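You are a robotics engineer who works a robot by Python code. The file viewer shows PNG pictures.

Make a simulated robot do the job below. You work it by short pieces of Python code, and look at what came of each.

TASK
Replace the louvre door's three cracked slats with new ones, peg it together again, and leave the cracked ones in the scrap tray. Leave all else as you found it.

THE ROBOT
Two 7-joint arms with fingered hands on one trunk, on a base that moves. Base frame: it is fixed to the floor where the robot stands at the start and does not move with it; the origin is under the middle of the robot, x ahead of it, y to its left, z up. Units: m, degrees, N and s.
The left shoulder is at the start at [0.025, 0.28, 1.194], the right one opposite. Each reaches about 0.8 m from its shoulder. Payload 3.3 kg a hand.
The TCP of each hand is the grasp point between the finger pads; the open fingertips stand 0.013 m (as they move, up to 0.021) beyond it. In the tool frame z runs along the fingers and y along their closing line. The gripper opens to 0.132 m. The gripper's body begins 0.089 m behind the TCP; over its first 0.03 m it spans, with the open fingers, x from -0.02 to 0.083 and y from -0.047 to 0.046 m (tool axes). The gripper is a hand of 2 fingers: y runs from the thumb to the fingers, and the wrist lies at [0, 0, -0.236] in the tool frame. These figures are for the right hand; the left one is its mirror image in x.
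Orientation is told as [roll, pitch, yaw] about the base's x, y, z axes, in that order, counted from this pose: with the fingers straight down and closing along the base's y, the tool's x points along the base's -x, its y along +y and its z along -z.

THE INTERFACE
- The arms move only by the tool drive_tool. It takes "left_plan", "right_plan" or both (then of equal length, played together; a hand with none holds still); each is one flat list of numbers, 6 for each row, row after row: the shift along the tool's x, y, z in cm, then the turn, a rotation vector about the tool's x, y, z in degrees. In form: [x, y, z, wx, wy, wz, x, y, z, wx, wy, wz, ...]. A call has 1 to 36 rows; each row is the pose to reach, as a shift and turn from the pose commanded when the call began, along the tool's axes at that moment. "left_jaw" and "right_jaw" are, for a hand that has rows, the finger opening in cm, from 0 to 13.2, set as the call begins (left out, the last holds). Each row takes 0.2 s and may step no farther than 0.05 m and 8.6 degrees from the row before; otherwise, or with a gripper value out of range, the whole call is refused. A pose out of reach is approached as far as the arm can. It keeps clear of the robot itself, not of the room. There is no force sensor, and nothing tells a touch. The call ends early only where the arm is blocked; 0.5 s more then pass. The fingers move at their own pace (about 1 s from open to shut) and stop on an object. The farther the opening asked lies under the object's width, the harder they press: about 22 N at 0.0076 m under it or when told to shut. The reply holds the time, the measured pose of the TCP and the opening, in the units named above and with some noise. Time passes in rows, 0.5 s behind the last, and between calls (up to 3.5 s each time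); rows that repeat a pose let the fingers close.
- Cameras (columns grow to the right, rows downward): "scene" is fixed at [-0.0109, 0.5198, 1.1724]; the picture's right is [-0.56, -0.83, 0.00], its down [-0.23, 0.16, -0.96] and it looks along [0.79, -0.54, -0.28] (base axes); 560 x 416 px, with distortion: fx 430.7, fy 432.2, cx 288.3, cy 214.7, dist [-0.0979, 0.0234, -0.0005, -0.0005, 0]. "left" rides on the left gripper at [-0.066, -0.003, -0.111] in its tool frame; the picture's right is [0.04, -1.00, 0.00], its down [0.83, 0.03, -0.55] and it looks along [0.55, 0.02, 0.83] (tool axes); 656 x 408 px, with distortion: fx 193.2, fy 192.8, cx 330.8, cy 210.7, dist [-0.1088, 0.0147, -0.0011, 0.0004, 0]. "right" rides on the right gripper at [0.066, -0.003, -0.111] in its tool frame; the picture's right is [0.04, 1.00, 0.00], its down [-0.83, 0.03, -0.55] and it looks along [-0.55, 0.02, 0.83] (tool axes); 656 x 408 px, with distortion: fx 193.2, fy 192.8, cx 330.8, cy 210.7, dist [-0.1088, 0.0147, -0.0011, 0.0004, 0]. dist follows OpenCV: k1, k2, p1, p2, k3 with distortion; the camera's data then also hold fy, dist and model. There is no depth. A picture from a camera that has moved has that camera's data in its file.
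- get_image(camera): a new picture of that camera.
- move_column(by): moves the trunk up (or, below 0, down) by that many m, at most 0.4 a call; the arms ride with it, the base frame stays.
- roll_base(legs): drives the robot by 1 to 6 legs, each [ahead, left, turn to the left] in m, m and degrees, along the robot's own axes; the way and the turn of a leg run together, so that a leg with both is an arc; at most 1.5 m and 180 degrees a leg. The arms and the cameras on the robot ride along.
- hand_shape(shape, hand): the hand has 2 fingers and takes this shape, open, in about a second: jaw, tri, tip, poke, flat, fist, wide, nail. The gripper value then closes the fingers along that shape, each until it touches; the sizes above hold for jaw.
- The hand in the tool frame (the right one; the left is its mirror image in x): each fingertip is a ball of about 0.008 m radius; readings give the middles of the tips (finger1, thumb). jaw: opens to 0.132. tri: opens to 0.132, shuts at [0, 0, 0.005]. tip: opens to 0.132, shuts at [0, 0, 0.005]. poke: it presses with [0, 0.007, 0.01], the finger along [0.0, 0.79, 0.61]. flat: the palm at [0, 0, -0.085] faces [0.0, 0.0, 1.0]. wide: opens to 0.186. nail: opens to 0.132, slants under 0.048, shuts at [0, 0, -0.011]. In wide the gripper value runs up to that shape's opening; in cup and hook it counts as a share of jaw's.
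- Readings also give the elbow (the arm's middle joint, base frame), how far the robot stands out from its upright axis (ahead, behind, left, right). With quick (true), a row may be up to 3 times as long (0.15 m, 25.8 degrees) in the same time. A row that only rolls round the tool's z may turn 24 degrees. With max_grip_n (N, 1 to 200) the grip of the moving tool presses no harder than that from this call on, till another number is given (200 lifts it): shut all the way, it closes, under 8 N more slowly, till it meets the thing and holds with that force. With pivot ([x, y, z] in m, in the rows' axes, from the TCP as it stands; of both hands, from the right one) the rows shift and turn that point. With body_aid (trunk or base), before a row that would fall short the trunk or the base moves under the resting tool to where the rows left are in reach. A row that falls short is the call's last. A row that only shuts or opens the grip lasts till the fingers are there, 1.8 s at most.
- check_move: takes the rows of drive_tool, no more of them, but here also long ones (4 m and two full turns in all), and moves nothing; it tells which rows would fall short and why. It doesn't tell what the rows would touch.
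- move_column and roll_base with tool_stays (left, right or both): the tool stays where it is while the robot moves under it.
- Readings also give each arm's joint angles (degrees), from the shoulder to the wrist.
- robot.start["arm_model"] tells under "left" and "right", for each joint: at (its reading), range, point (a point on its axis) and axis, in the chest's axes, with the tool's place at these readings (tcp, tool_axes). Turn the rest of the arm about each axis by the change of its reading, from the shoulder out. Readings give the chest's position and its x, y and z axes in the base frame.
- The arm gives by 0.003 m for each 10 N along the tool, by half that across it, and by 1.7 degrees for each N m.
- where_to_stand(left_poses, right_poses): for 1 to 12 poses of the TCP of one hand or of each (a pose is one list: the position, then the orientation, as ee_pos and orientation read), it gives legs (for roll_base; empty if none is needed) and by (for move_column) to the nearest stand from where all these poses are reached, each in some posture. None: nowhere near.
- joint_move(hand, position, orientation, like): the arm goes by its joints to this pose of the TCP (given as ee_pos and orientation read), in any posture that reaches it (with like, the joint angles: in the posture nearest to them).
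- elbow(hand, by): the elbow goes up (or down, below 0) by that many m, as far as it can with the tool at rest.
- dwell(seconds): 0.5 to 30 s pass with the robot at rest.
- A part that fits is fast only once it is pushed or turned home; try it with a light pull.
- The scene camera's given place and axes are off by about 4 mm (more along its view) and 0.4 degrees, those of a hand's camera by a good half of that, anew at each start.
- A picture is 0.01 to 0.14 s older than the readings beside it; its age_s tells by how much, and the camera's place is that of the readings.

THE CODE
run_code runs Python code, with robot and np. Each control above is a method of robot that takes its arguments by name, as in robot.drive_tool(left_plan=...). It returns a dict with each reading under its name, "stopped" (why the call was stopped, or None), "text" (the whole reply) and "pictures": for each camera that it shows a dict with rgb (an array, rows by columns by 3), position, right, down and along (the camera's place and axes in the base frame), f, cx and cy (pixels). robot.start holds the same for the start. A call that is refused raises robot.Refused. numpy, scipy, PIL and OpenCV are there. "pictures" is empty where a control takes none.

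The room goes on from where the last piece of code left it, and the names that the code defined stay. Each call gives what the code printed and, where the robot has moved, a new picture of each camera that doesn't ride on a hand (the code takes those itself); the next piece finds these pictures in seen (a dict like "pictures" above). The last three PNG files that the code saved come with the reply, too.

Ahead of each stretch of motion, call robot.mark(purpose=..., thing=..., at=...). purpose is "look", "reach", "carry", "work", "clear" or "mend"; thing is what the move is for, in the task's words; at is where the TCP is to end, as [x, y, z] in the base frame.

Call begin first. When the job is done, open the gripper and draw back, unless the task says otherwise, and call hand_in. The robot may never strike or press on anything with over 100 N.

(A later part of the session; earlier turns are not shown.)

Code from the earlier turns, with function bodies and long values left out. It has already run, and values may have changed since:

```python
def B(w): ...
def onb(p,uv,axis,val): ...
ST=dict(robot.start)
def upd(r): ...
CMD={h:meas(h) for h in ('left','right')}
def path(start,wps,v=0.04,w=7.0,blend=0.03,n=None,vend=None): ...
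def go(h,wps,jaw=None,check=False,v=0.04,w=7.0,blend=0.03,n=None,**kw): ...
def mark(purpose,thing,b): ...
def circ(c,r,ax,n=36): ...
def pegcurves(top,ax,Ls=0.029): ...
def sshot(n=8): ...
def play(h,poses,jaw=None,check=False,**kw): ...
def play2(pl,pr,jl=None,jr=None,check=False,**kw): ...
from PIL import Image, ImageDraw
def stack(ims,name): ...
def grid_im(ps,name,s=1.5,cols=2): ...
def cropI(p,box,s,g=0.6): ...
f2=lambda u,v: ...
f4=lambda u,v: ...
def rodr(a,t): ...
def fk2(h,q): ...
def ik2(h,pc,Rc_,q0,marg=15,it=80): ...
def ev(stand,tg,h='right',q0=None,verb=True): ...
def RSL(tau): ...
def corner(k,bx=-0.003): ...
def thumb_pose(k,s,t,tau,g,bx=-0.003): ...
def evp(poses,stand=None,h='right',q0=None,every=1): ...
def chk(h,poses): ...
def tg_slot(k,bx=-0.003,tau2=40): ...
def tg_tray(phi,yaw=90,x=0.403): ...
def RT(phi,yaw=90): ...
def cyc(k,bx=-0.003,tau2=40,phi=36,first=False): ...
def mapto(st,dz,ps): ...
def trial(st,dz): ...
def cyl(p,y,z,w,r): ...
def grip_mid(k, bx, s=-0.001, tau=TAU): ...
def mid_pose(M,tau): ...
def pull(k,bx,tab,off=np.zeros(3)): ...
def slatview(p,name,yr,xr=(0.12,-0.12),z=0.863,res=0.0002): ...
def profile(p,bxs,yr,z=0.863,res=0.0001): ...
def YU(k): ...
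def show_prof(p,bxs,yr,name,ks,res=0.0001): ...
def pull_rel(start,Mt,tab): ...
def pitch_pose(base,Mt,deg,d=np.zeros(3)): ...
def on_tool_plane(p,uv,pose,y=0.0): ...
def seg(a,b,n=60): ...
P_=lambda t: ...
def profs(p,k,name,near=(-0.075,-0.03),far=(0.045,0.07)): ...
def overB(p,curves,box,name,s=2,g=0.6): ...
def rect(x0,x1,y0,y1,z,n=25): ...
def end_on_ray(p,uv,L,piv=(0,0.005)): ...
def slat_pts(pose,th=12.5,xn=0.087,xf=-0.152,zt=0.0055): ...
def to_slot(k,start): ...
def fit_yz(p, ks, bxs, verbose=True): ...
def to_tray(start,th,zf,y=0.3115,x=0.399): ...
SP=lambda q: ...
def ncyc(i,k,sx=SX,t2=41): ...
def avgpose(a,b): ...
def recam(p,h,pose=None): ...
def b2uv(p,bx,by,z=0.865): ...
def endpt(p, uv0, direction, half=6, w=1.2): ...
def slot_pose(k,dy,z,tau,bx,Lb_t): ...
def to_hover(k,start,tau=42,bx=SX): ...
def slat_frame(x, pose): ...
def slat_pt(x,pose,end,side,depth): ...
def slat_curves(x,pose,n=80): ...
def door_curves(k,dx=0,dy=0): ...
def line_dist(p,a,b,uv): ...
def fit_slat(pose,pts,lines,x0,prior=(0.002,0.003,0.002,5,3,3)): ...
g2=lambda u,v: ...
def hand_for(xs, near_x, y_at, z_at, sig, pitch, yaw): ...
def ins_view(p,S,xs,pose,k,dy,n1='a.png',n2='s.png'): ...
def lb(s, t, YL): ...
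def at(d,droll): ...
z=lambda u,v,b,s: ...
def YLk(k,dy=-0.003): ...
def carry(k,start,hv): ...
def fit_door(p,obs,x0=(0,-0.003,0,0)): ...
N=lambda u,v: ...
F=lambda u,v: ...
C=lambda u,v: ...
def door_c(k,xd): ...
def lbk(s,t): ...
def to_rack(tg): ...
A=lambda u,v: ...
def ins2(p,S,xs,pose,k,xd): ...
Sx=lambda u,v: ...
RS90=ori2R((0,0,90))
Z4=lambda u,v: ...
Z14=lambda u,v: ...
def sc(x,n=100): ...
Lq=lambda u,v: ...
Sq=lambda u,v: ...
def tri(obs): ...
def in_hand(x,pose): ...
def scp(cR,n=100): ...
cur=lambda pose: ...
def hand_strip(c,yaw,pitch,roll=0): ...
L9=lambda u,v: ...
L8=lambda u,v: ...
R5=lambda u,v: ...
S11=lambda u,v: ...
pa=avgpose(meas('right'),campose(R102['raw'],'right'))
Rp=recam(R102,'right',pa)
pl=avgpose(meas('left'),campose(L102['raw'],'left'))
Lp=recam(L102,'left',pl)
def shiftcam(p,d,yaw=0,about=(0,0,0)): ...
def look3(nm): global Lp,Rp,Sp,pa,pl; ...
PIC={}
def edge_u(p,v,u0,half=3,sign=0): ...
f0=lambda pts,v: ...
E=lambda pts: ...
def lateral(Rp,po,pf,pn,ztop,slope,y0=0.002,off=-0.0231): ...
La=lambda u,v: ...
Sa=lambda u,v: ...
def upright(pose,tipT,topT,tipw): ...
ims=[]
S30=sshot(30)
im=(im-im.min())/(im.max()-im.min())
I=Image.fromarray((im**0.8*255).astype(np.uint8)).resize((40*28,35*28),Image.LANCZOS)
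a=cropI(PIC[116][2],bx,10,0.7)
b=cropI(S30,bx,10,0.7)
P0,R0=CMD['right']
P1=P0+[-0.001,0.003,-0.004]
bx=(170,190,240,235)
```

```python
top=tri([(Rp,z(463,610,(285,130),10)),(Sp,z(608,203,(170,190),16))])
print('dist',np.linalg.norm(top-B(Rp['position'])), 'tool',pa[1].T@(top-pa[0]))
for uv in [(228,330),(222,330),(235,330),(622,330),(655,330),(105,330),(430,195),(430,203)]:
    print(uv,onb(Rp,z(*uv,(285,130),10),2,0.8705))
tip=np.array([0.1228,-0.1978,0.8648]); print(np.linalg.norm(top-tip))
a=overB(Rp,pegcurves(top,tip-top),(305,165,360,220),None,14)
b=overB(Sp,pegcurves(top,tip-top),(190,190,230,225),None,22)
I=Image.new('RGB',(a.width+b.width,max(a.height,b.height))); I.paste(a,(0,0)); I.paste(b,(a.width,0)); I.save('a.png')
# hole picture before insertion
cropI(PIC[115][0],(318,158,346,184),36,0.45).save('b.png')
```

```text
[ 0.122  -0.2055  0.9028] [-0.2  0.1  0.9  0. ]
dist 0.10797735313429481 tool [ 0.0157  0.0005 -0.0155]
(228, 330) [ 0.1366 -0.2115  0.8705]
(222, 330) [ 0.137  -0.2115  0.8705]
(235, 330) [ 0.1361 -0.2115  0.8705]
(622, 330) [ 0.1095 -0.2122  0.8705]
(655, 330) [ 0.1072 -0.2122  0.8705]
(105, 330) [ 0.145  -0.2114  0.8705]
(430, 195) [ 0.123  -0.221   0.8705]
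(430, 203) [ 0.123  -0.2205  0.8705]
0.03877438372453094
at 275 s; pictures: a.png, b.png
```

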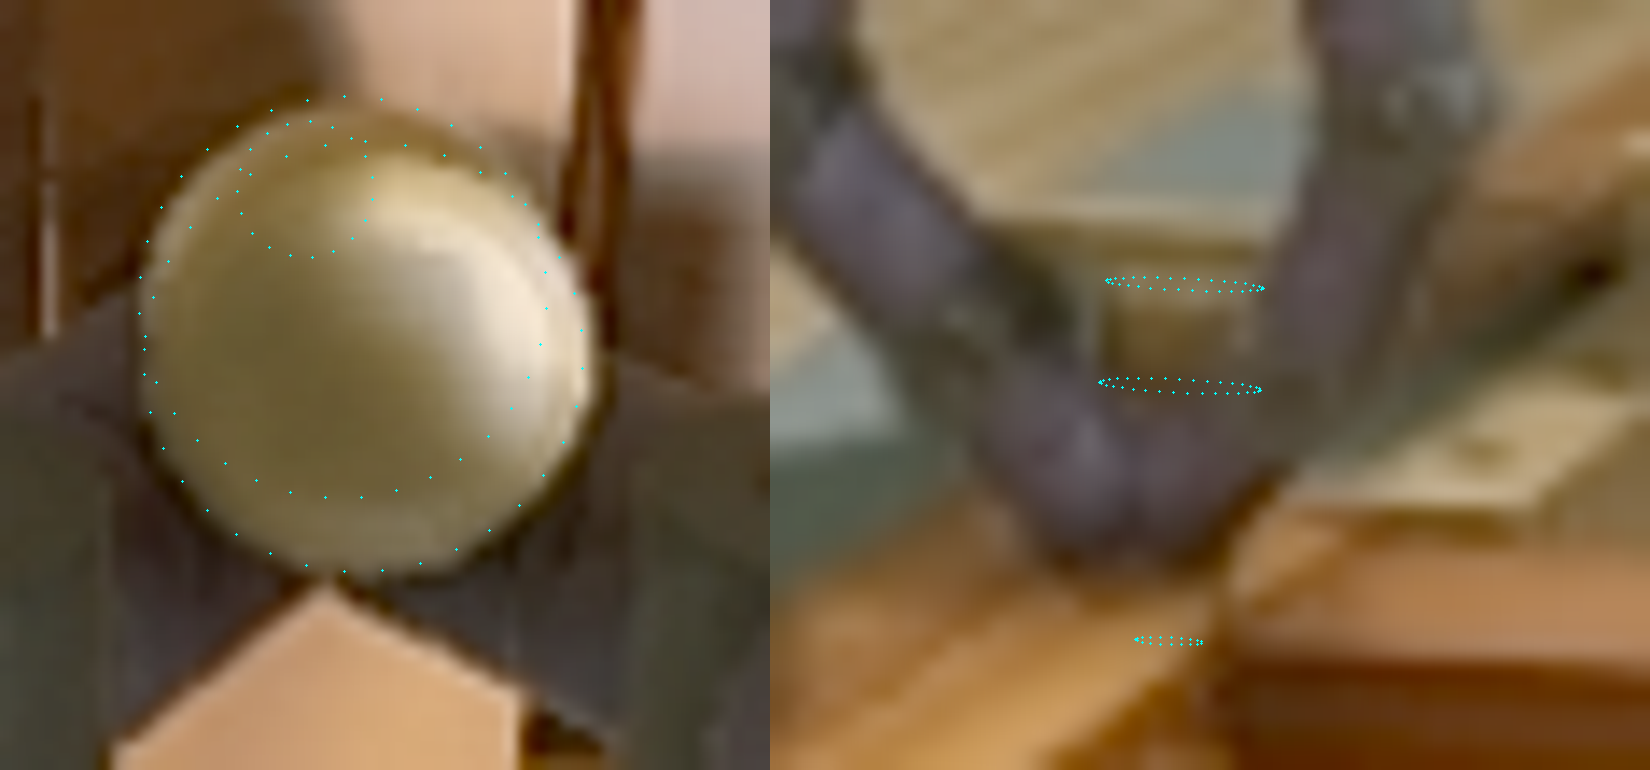

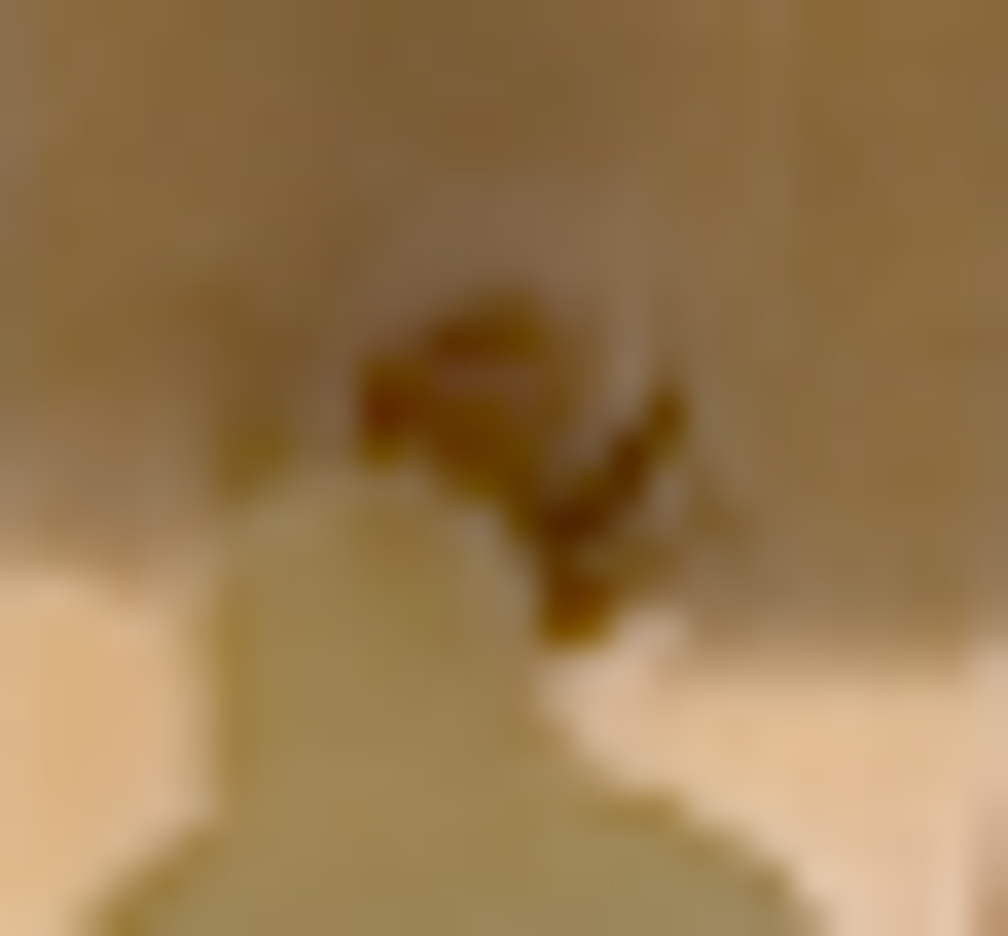

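```python
CMD['right']=(pa[0].copy(),pa[1].copy())
P0,R0=CMD['right']
P1=np.array([0.122,-0.2045,0.9035])
mark('mend','far right peg',P1)
ps=[(P0,R0),(P0+[0,0.0003,0.0003],R0)]+path(CMD['right'],[(P1,RS90)],v=0.006,w=2)
play('right',ps,jaw=3.0)
look3(120)
print(ST['right_fingertips'])
def balls(p,pose,h):
    cs=[]
    for t in ST[h+'_fingertips']:
        c=pose[0]+pose[1]@np.array(t); d=c-B(p['position']); cs.append(circ(c,0.008,d/np.linalg.norm(d)))
    return cs
overB(Rp,balls(Rp,pa,'right')+[seg(pa[0]+pa[1]@np.array([0,-0.02,0.0005]),pa[0]+pa[1]@np.array([0,0.02,0.0005]))],(280,150,385,230),'a.png',12,0.5)
overB(Sp,balls(Sp,pa,'right'),(185,185,235,225),'b.png',22)
```

```text
t=278.0 right tcp [ 0.1215 -0.2038  0.9026] ori [ 0.2  0.2 89.9] err mm [-0.5  0.7 -0.9] deg [-0.2  0.2 -0.2] grip 0.0293 q [111.3, 30.3, -118.3, 89.9, -72.1, 16.7, -24.3] chest z 1.185  
R [ 0.1212 -0.2043  0.9029] [ 0.1728  0.2759 89.9137] L [0.1194 0.2018 0.9197]
[[0.0003, 0.0239, 0.0045], [-0.0001, -0.024, 0.0063]]
at 278 s; pictures: scene, a.png, b.png
```

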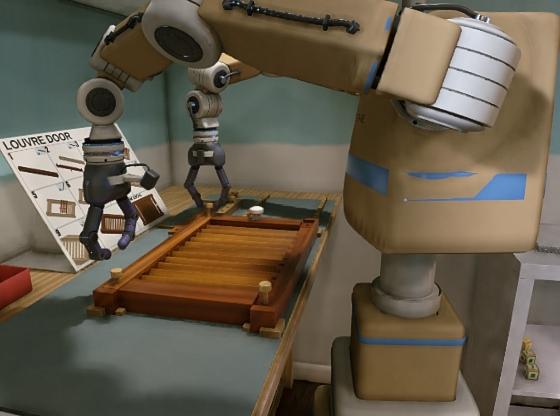

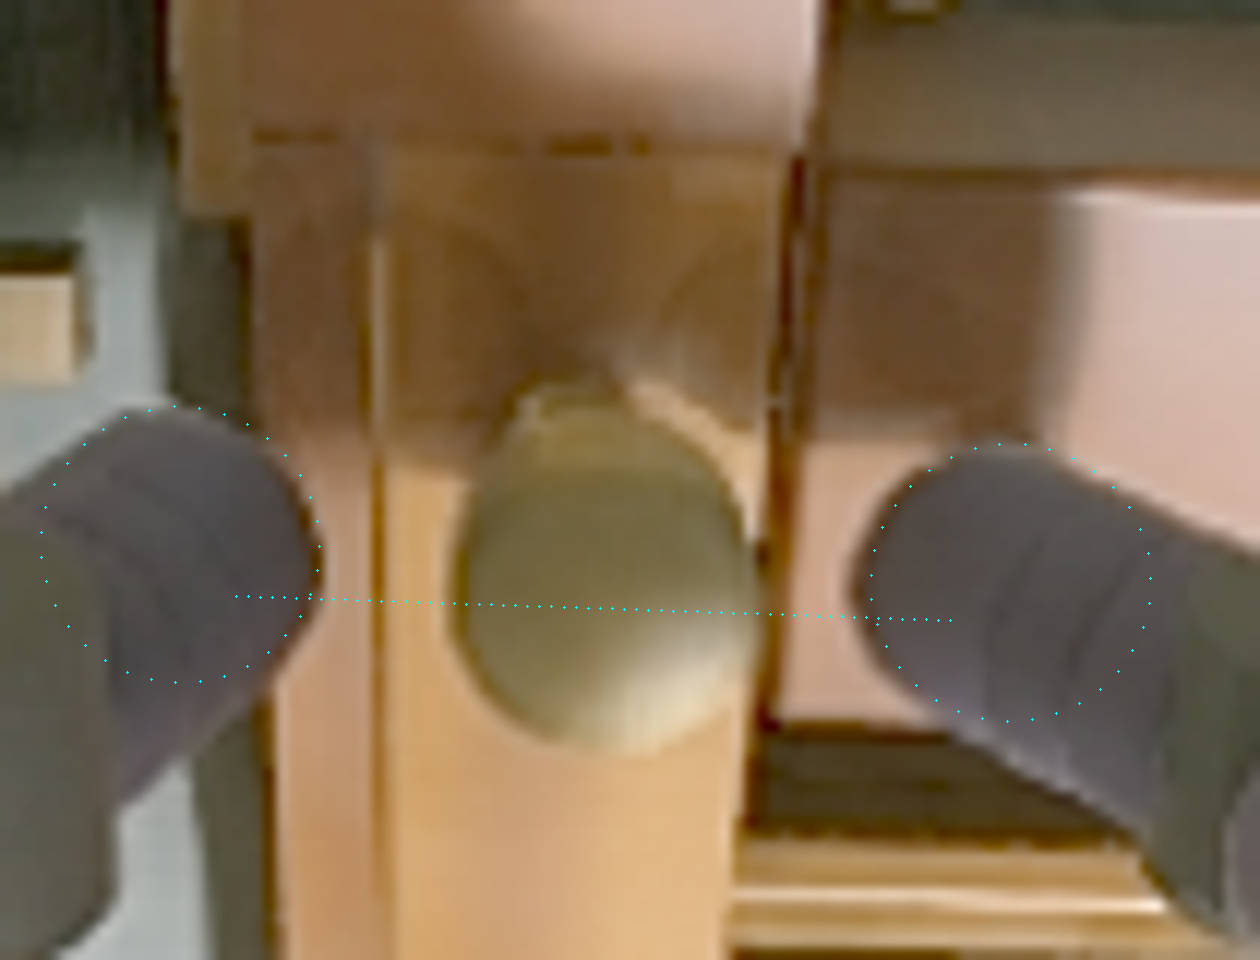

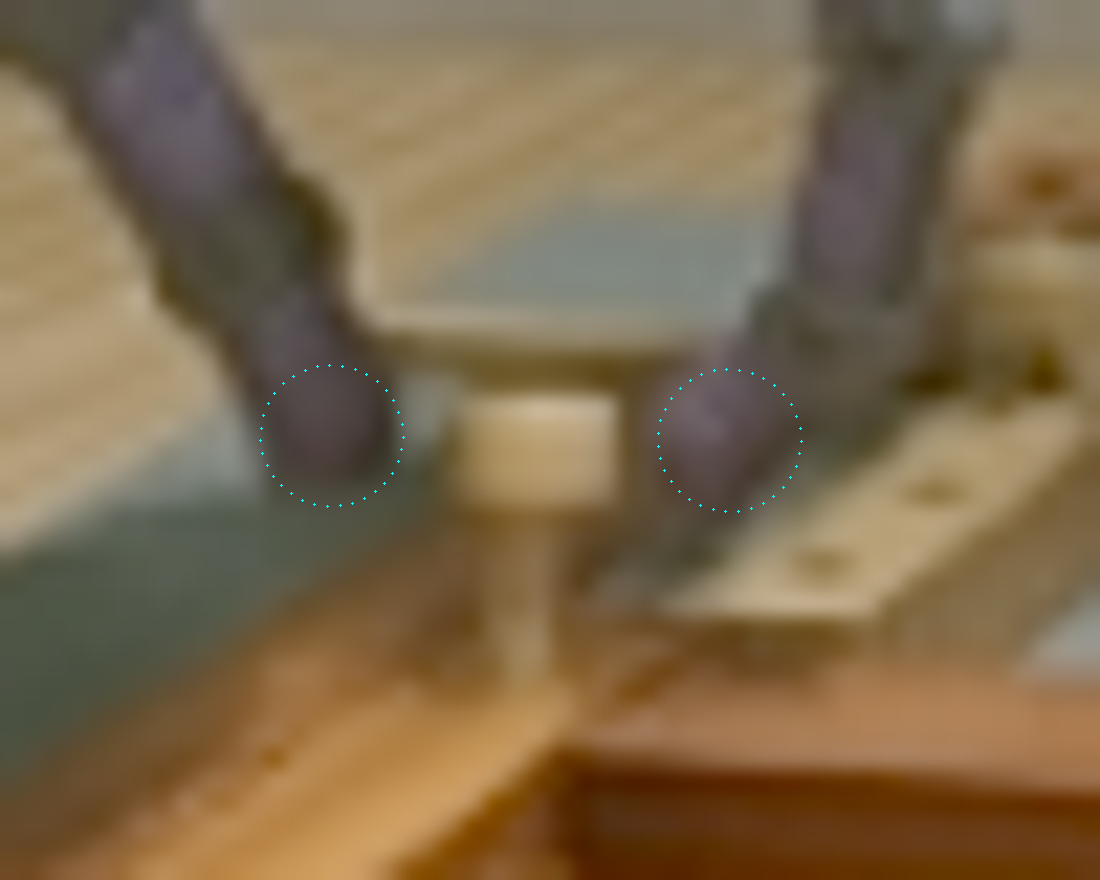

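```python
top=tri([(Rp,z(606,607,(280,150),12)),(Sp,z(540,408,(185,185),22))])
top2=tri([(Rp,z(606,607,(280,150),12)),(PIC[119][0],z(463,610,(285,130),10))])
print('tool',pa[1].T@(top-pa[0]))
for uv in [(255,330),(375,330),(385,330),(778,330),(812,330),(580,143)]:
    print(uv,onb(Rp,z(*uv,(280,150),12),2,0.8705))
tip=np.array([0.1222,-0.1972,0.861]); print(np.linalg.norm(top-tip))
a=overB(Rp,pegcurves(top,tip-top)+[circ(np.array([0.1224,-0.1982,0.8705]),0.0045,np.array([0,0,1.]))],(305,165,360,220),None,14)
b=overB(Sp,pegcurves(top,tip-top),(190,190,230,225),None,22)
I=Image.new('RGB',(a.width+b.width,max(a.height,b.height))); I.paste(a,(0,0)); I.paste(b,(a.width,0)); I.save('a.png')
```

```text
[ 0.1205 -0.2038  0.9013] [ 0.1 -0.  -0.3 -0. ]
[ 0.1213 -0.205   0.9026] [-1.1 -0.7  0.9  0.6]
tool [-0.0005  0.0007  0.0016]
(255, 330) [ 0.1442 -0.2065  0.8705]
(375, 330) [ 0.1362 -0.2068  0.8705]
(385, 330) [ 0.1355 -0.2068  0.8705]
(778, 330) [ 0.1092 -0.2077  0.8705]
(812, 330) [ 0.107  -0.2078  0.8705]
(580, 143) [ 0.1229 -0.2202  0.8705]
0.04090659043530236
at 278 s; pictures: a.png
```

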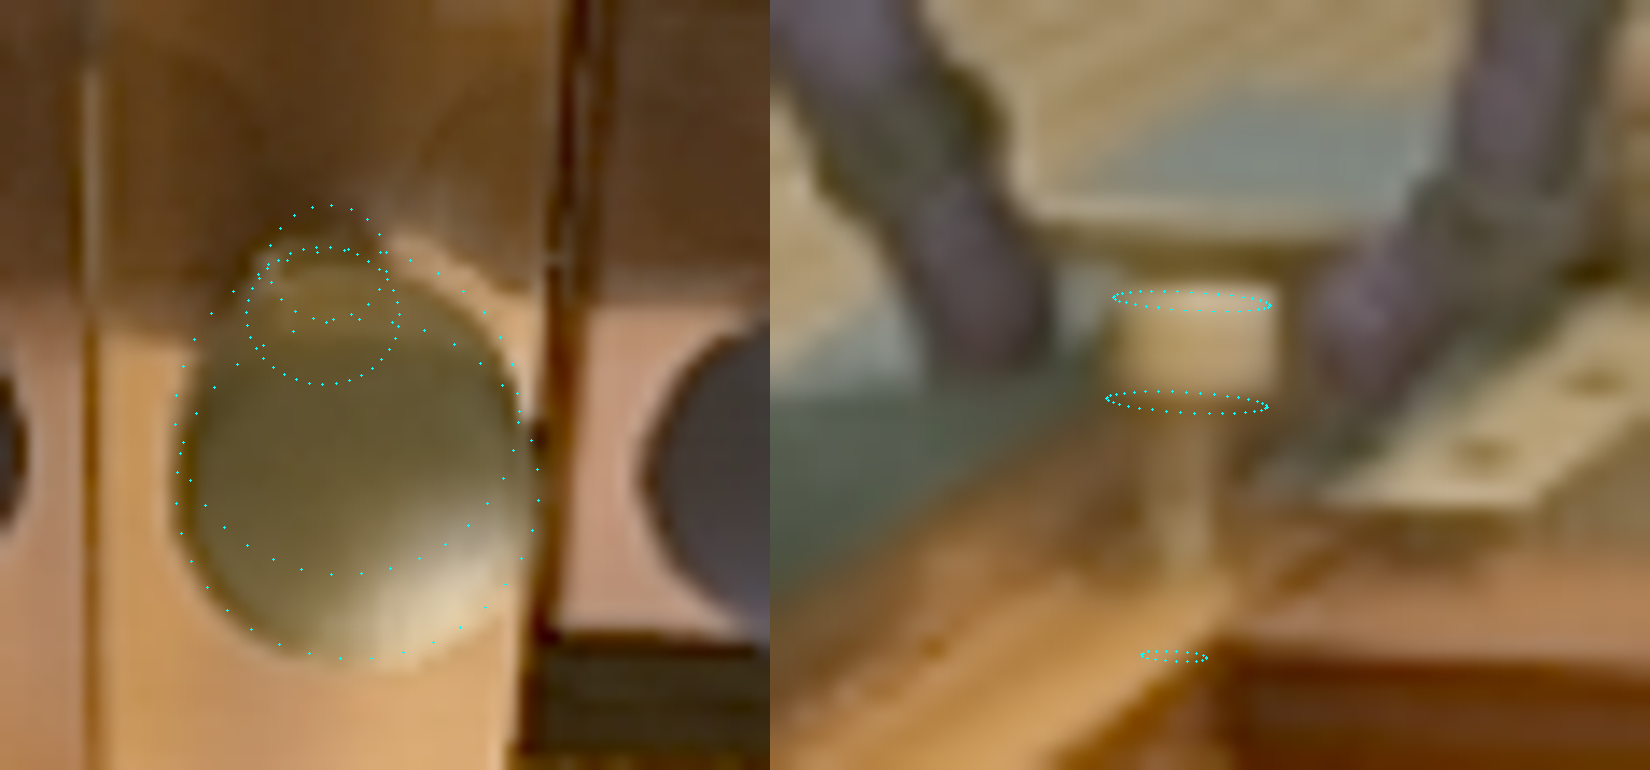

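```python
CMD['right']=(pa[0].copy(),pa[1].copy())
P0,R0=CMD['right']
Pg=P0+[-0.0003,0.0008,-0.001]
P1=Pg+[0.001,0.0052,0.0003]
P2=P1+[0,0,-0.0075]
mark('mend','far right peg',P2)
ps=[(Pg,R0)]*5+path((Pg,R0),[(P1,R0)],v=0.002)+path((P1,R0),[(P2,R0)],v=0.003)
play('right',ps,jaw=0,max_grip_n=8)
look3(121)
print(ST['right_fingertips'])
overB(Rp,balls(Rp,pa,'right'),(280,150,385,230),'a.png',12,0.5)
overB(Sp,balls(Sp,pa,'right')+pegcurves(np.array([0.1217,-0.198,0.894]),[0,0,-1])[:2],(185,185,235,225),'b.png',22)
```

```text
t=280.9 right tcp [ 0.1212 -0.1978  0.8975] ori [ 0.1  0.3 89.8] err mm [-0.7  0.5  2.8] deg [-0.  -0.1 -0.1] grip 0.0138 q [110.2, 29.2, -118.1, 89.2, -71.6, 16.2, -23.7] chest z 1.185  
R [ 0.121  -0.1986  0.8978] [ 0.1576  0.3002 89.8996] L [0.1192 0.2017 0.9195]
[[0.0002, 0.0135, 0.0049], [-0.0001, -0.0151, 0.0035]]
at 281 s; pictures: scene, a.png, b.png
```

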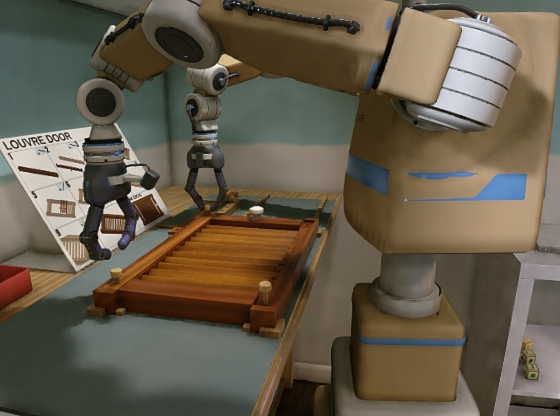

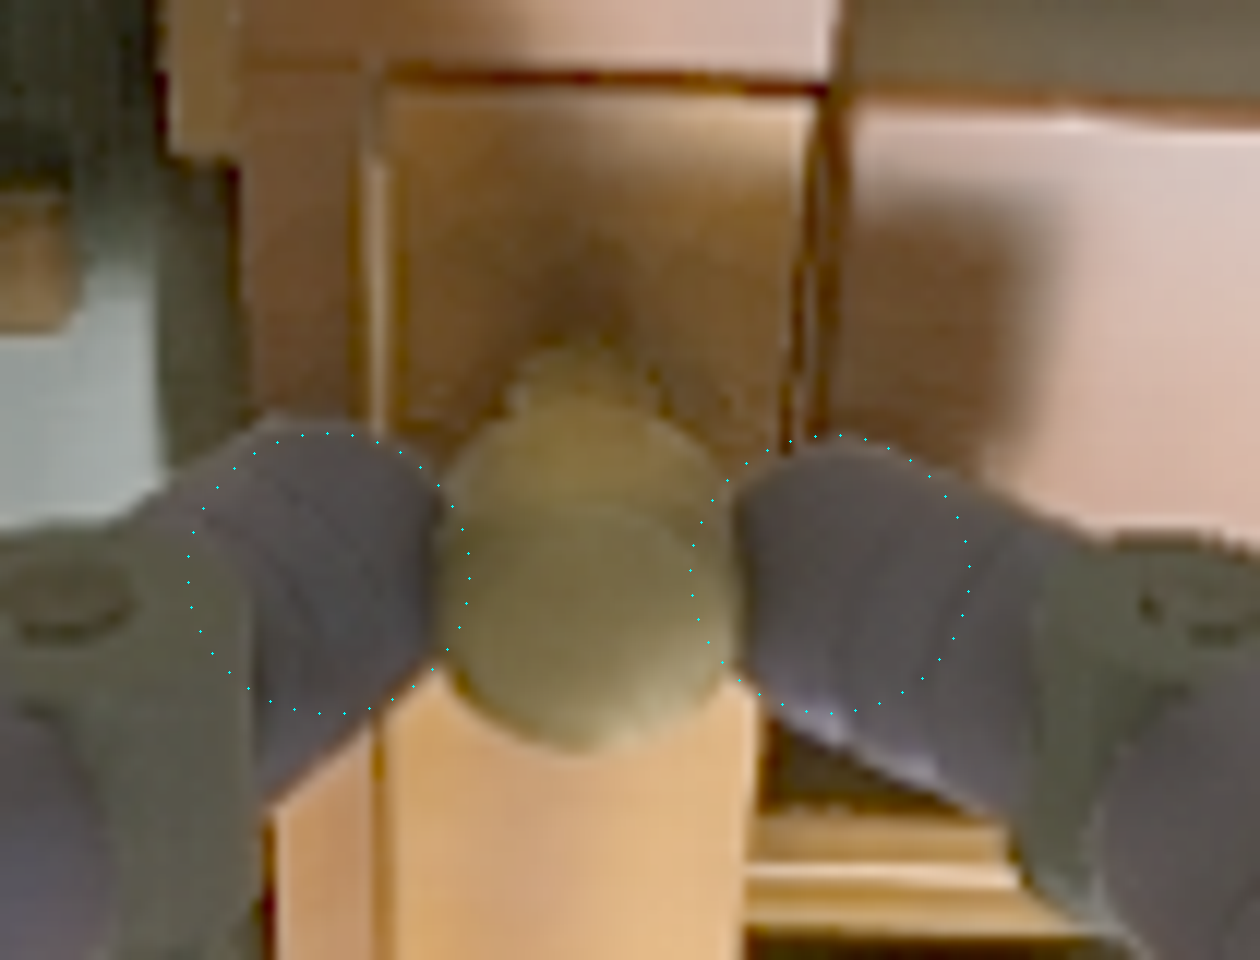

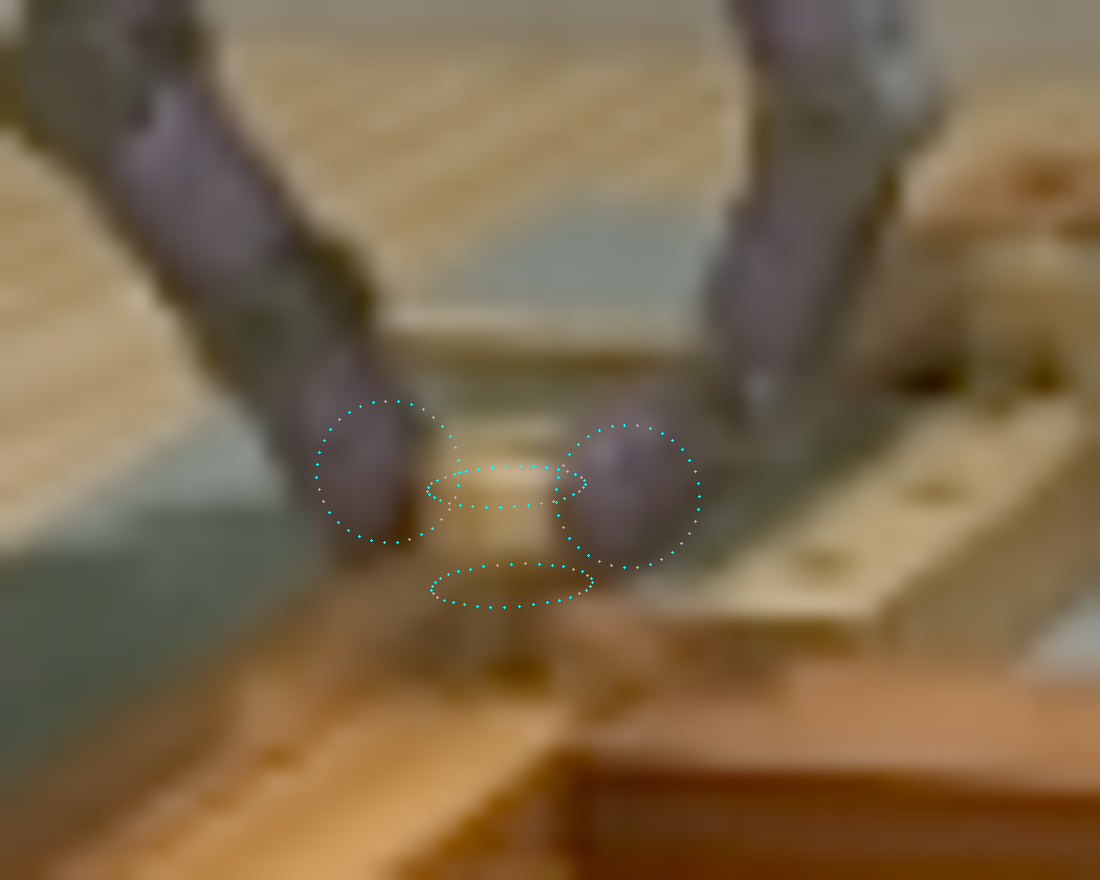

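```python
tFR=tri([(Rp,z(590,617,(280,150),12)),(Sp,z(505,475,(185,185),22))])
CMD['right']=(CMD['right'][0].copy(),CMD['right'][1].copy())
P0,R0=CMD['right']
Pu=P0+[0,0,0.003]; Ph=Pu+[0,0,0.017]
mark('clear','far right peg',Ph)
play('right',[(Pu,R0),(Pu,R0)]+path((Pu,R0),[(Ph,R0)],v=0.007),jaw=2.6,max_grip_n=200)
mark('reach','far left peg',[0.12,0.202,0.912])
upd(robot.hand_shape(shape='jaw',hand='left'))
look3(122)
print(ST['left_fingertips'],ST['right_fingertips'])
cropI(Rp,(280,140,385,220),10,0.5).save('a.png')
cropI(Lp,(285,130,385,210),10,0.5).save('b.png')
stack([cropI(Sp,(185,185,235,225),16),cropI(Sp,(90,255,140,295),16)],'c.png')
```

```text
[ 0.1212 -0.1967  0.8952] [-0.  0.  0.  0.]
t=282.5 right tcp [ 0.1232 -0.1978  0.9148] ori [ 0.2  0.2 89.9] err mm [1.3 0.5 0.1] deg [ 0.1  0.  -0.1] grip 0.0257 q [113.1, 28.9, -118.8, 89.6, -72.3, 18.7, -23.5] chest z 1.1839  
R [ 0.1222 -0.1978  0.9148] [ 0.2142  0.3023 89.9439] L [0.1194 0.2015 0.9197]
[[-0.0004, 0.0714, 0.0053], [0.0005, -0.0714, 0.0047]] [[-0.0002, 0.0207, 0.005], [-0.0011, -0.0218, 0.0053]]
at 284 s; pictures: scene, a.png, b.png, c.png
```

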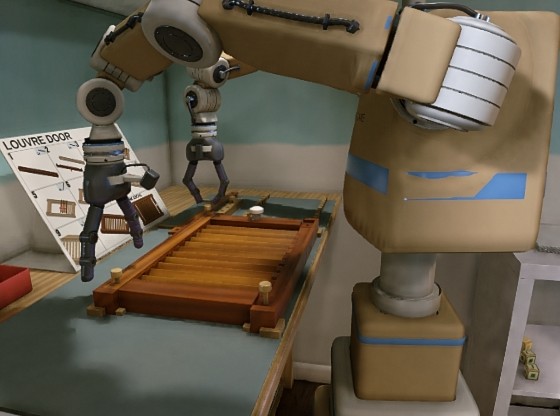

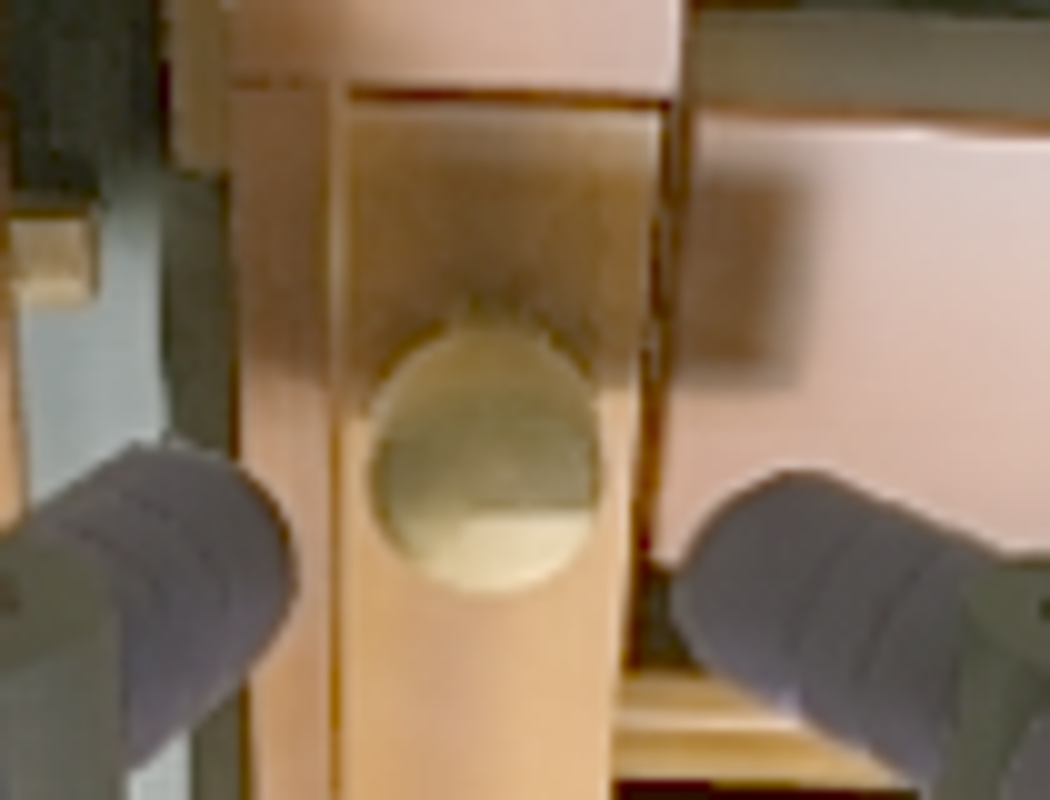

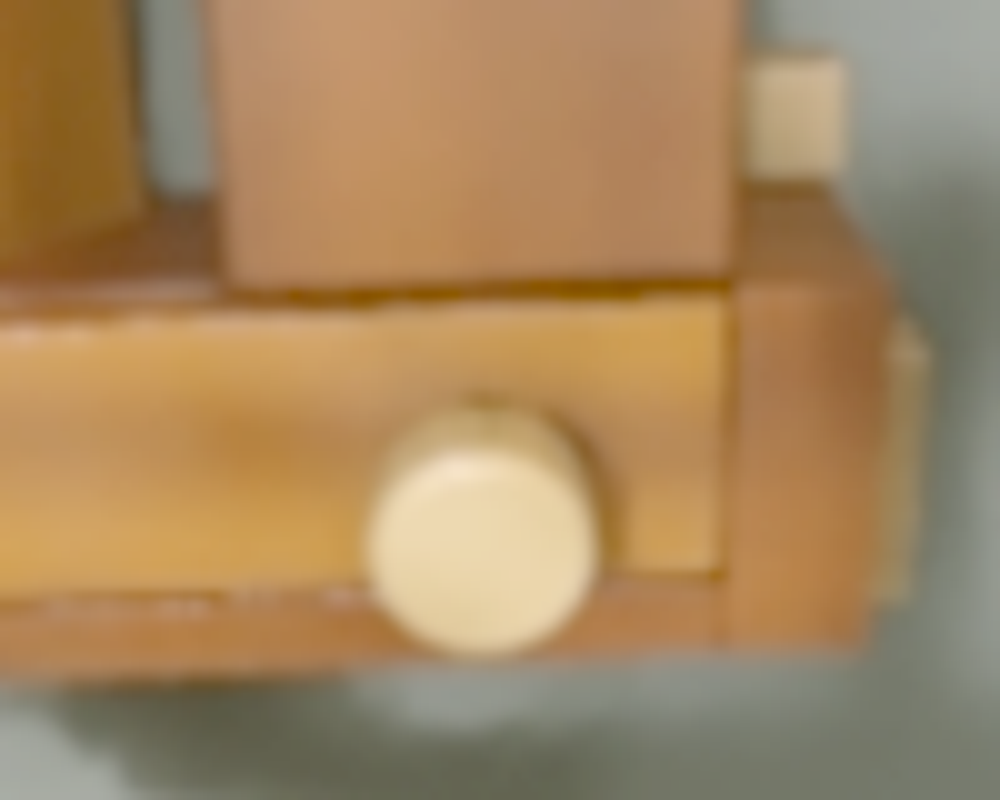

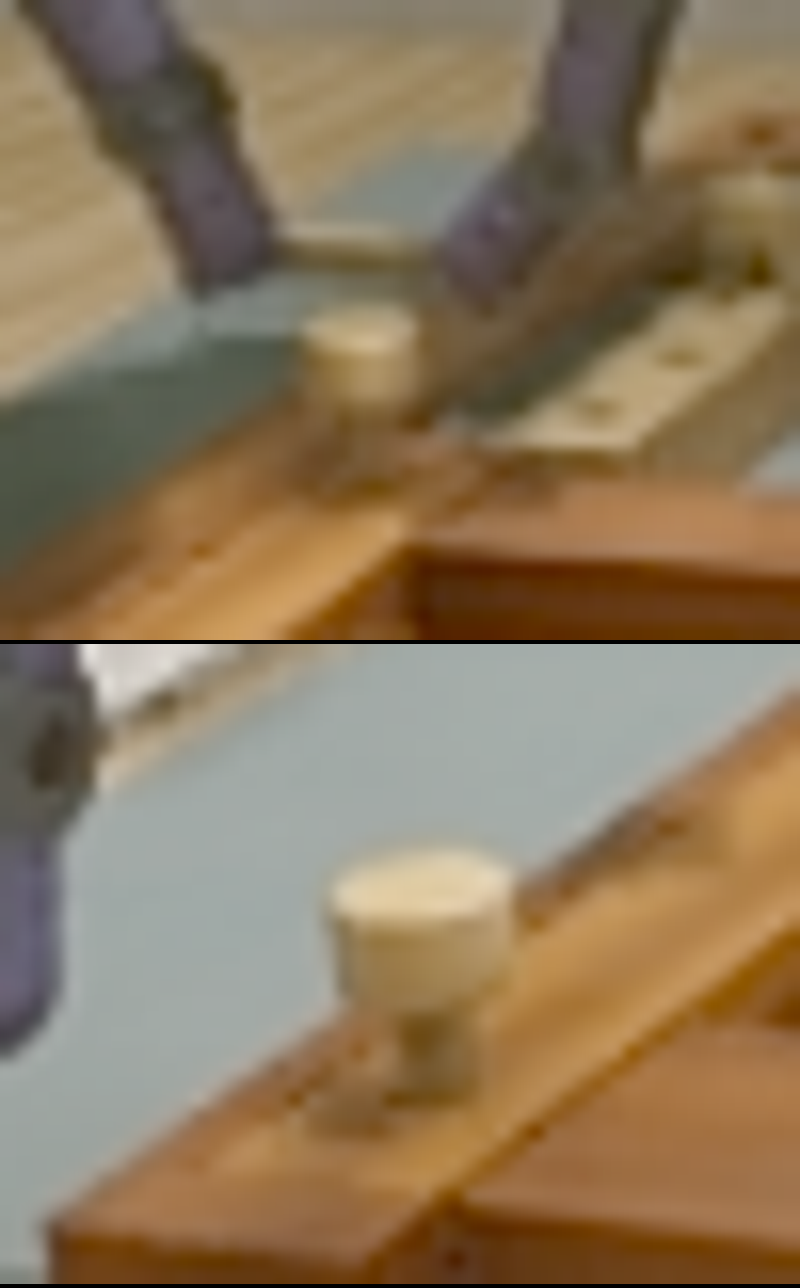

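```python
tFR=tri([(Rp,z(487,492,(280,140),10)),(Sp,z(360,335,(185,185),16))])
print(onb(Rp,z(487,492,(280,140),10),2,0.895))
tFL=tri([(Lp,z(481,553,(285,130),10)),(Sp,z(422,890-644,(90,255),16))])
print(onb(Lp,z(481,553,(285,130),10),2,0.894))
print(onb(Sp,z(422,890-644,(90,255),16),2,0.894), onb(Sp,z(432,1090-644,(90,255),16),2,0.8705))
print(CMD, pa,pl)
```

```text
[ 0.1229 -0.1975  0.8966] [ 0.  -0.  -0.1 -0. ]
[ 0.1229 -0.1967  0.895 ]
[0.1219 0.2012 0.8923] [0.2 0.5 0.9 0.3]
[0.1206 0.2011 0.894 ]
[0.1217 0.2038 0.894 ] [0.1252 0.2015 0.8705]
{'left': (array([0.1198, 0.2016, 0.918 ]), array([[ 1., -0.,  0.],
       [-0., -1.,  0.],
       [ 0., -0., -1.]])), 'right': (array([ 0.1219, -0.1983,  0.9147]), array([[-0.0015, -1.    , -0.003 ],
       [-1.    ,  0.0015, -0.0048],
       [ 0.0048,  0.003 , -1.    ]]))} (array([ 0.1222, -0.1978,  0.9148]), array([[-0.001 , -1.    , -0.0037],
       [-1.    ,  0.001 , -0.0053],
       [ 0.0053,  0.0037, -1.    ]])) (array([0.1194, 0.2015, 0.9197]), array([[ 1.    ,  0.0035,  0.0001],
       [ 0.0035, -1.    ,  0.004 ],
       [ 0.0001, -0.004 , -1.    ]]))
at 284 s; pictures: none, as the robot has not moved
```

```python
CMD['right']=(pa[0].copy(),CMD['right'][1]); CMD['left']=(pl[0].copy(),CMD['left'][1])
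Rr=CMD['right'][1]; Rl=CMD['left'][1]
aR=np.array([0.1220,-0.1976,0.9125]); aL=np.array([0.1210,0.2012,0.9115])
bR=np.array([0.1218,-0.1978,0.8935]); bL=np.array([0.1208,0.2013,0.8925])
mark('work','far pegs',bR)
pr_=path(CMD['right'],[(aR,Rr)],n=6)+path((aR,Rr),[(bR,Rr)],n=9)
pl_=path(CMD['left'],[(aL,Rl)],n=6)+path((aL,Rl),[(bL,Rl)],n=9)
r=play2(pl_,pr_,0,0,max_grip_n=200)
look3(123)
print(ST['left_fingertips'],ST['right_fingertips'])
cropI(Rp,(280,140,385,220),10,0.5).save('a.png')
cropI(Lp,(285,140,385,220),10,0.5).save('b.png')
stack([cropI(Sp,(185,185,235,225),16),cropI(Sp,(90,255,140,295),16)],'c.png')
```

```text
t=291.7 left tcp [0.1207 0.2024 0.897 ] ori [  -0.2    0.3 -180. ] err mm [-0.1  1.1  4.5] deg [ 0.2 -0.3  0.1] grip 0.0 q [105.1, -4.8, -122.6, 52.8, -70.1, 30.3, 51.7] chest z 1.1857  
t=291.7 right tcp [ 0.1222 -0.1977  0.8987] ori [ 0.1  0.3 89.8] err mm [0.4 0.1 5.2] deg [-0.  -0.1 -0.1] grip 0.0 q [110.7, 28.8, -119.2, 89.1, -70.8, 16.8, -23.5] chest z 1.1857  
R [ 0.122  -0.1976  0.8989] [ 0.0378  0.2983 89.8878] L [0.12   0.2019 0.897 ]
[[-0.0002, 0.0016, 0.0032], [-0.0003, -0.008, 0.0043]] [[0.0001, 0.0065, 0.0046], [0.0, -0.0043, 0.0048]]
at 292 s; pictures: scene, a.png, b.png, c.png
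```

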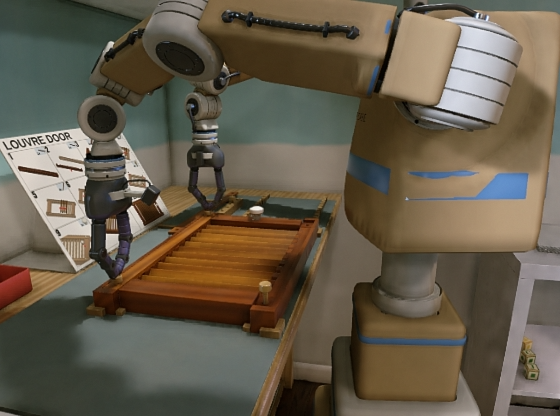

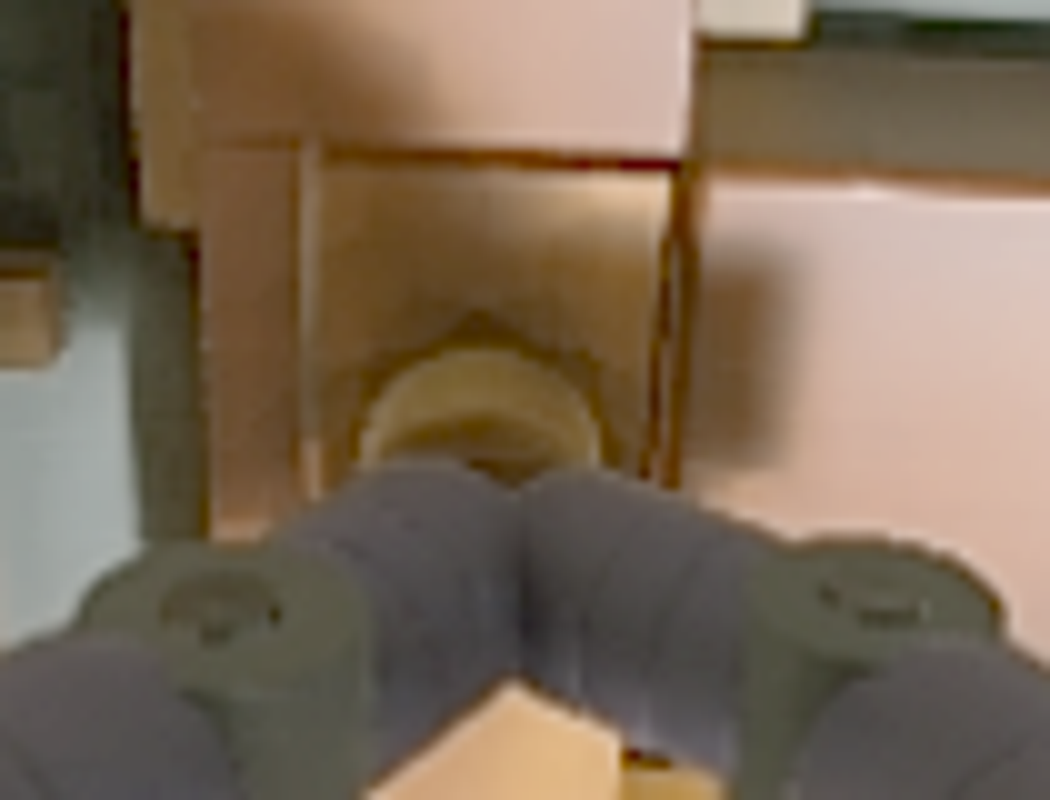

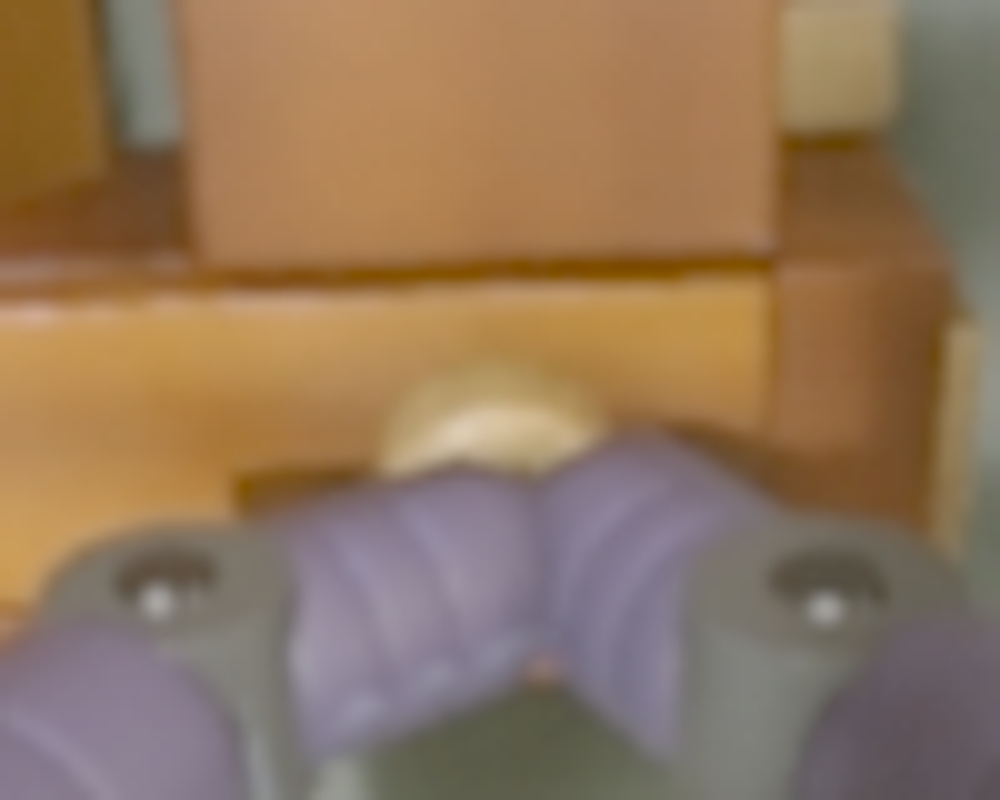

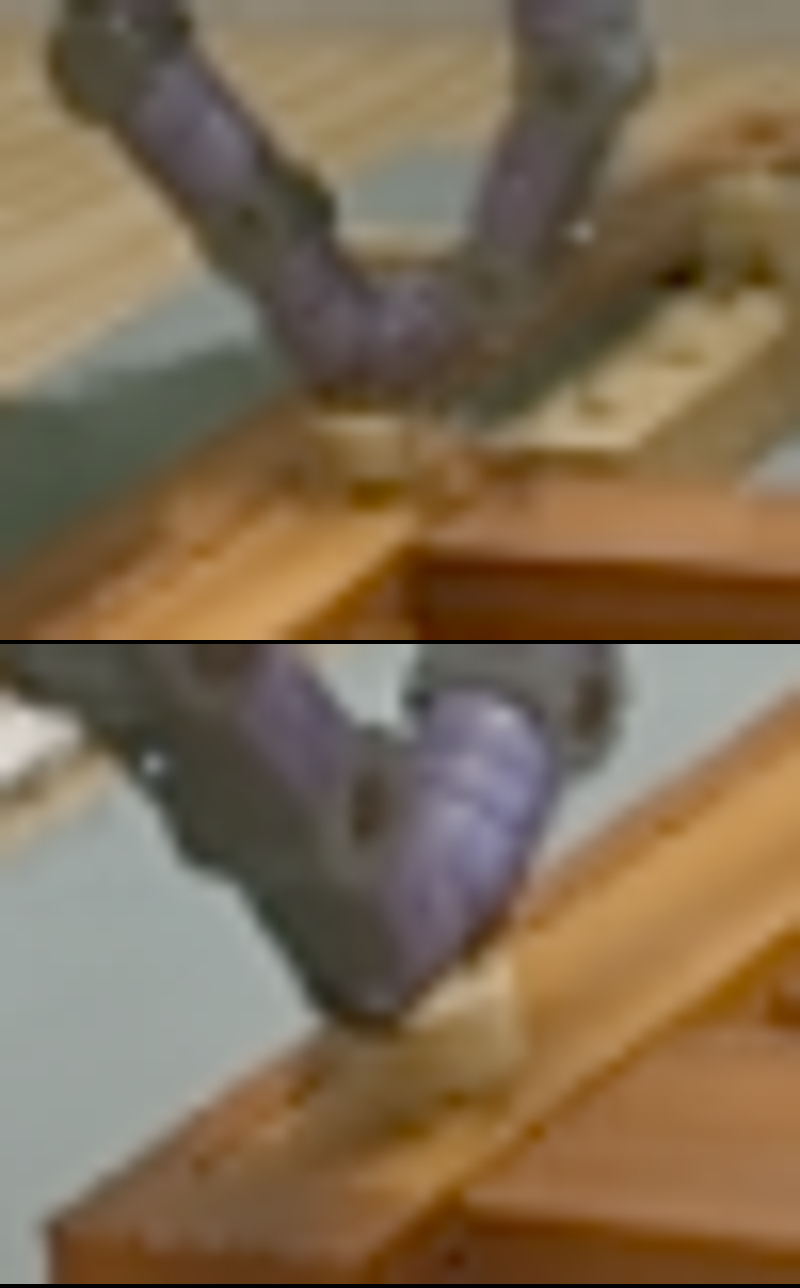

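```python
cR=CMD['right'][0]+[0,0,-0.0085]; cL=CMD['left'][0]+[0,0,-0.008]
mark('work','far pegs',cR)
r=play2(path(CMD['left'],[(cL,Rl)],n=5),path(CMD['right'],[(cR,Rr)],n=5))
look3(124)
print(ST['left_fingertips'],ST['right_fingertips'])
cropI(Rp,(280,140,385,220),10,0.5).save('a.png')
cropI(Lp,(285,140,385,220),10,0.5).save('b.png')
stack([cropI(Sp,(185,185,235,225),16),cropI(Sp,(90,255,140,295),16)],'c.png')
```

```text
t=292.9 left tcp [0.1199 0.2016 0.8919] ori [  -0.2    0.7 -179.8] err mm [-0.9  0.3  7.4] deg [ 0.2 -0.7  0.3] grip 0.0 q [104.5, -5.2, -123.0, 51.8, -69.8, 30.3, 51.5] chest z 1.1861  
t=292.9 right tcp [ 0.1215 -0.1989  0.8949] ori [-0.1  0.2 90. ] err mm [-0.3 -1.1  9.9] deg [ 0.1 -0.3  0. ] grip 0.0 q [109.9, 28.6, -119.3, 88.3, -70.3, 16.3, -23.9] chest z 1.1861  
R [ 0.1213 -0.1986  0.895 ] [-0.0951  0.2119 89.91  ] L [0.1205 0.201  0.8926]
[[-0.0002, 0.0016, 0.0032], [-0.0003, -0.008, 0.0043]] [[0.0001, 0.0065, 0.0046], [-0.0002, -0.0037, 0.0026]]
at 293 s; pictures: scene, a.png, b.png, c.png
```

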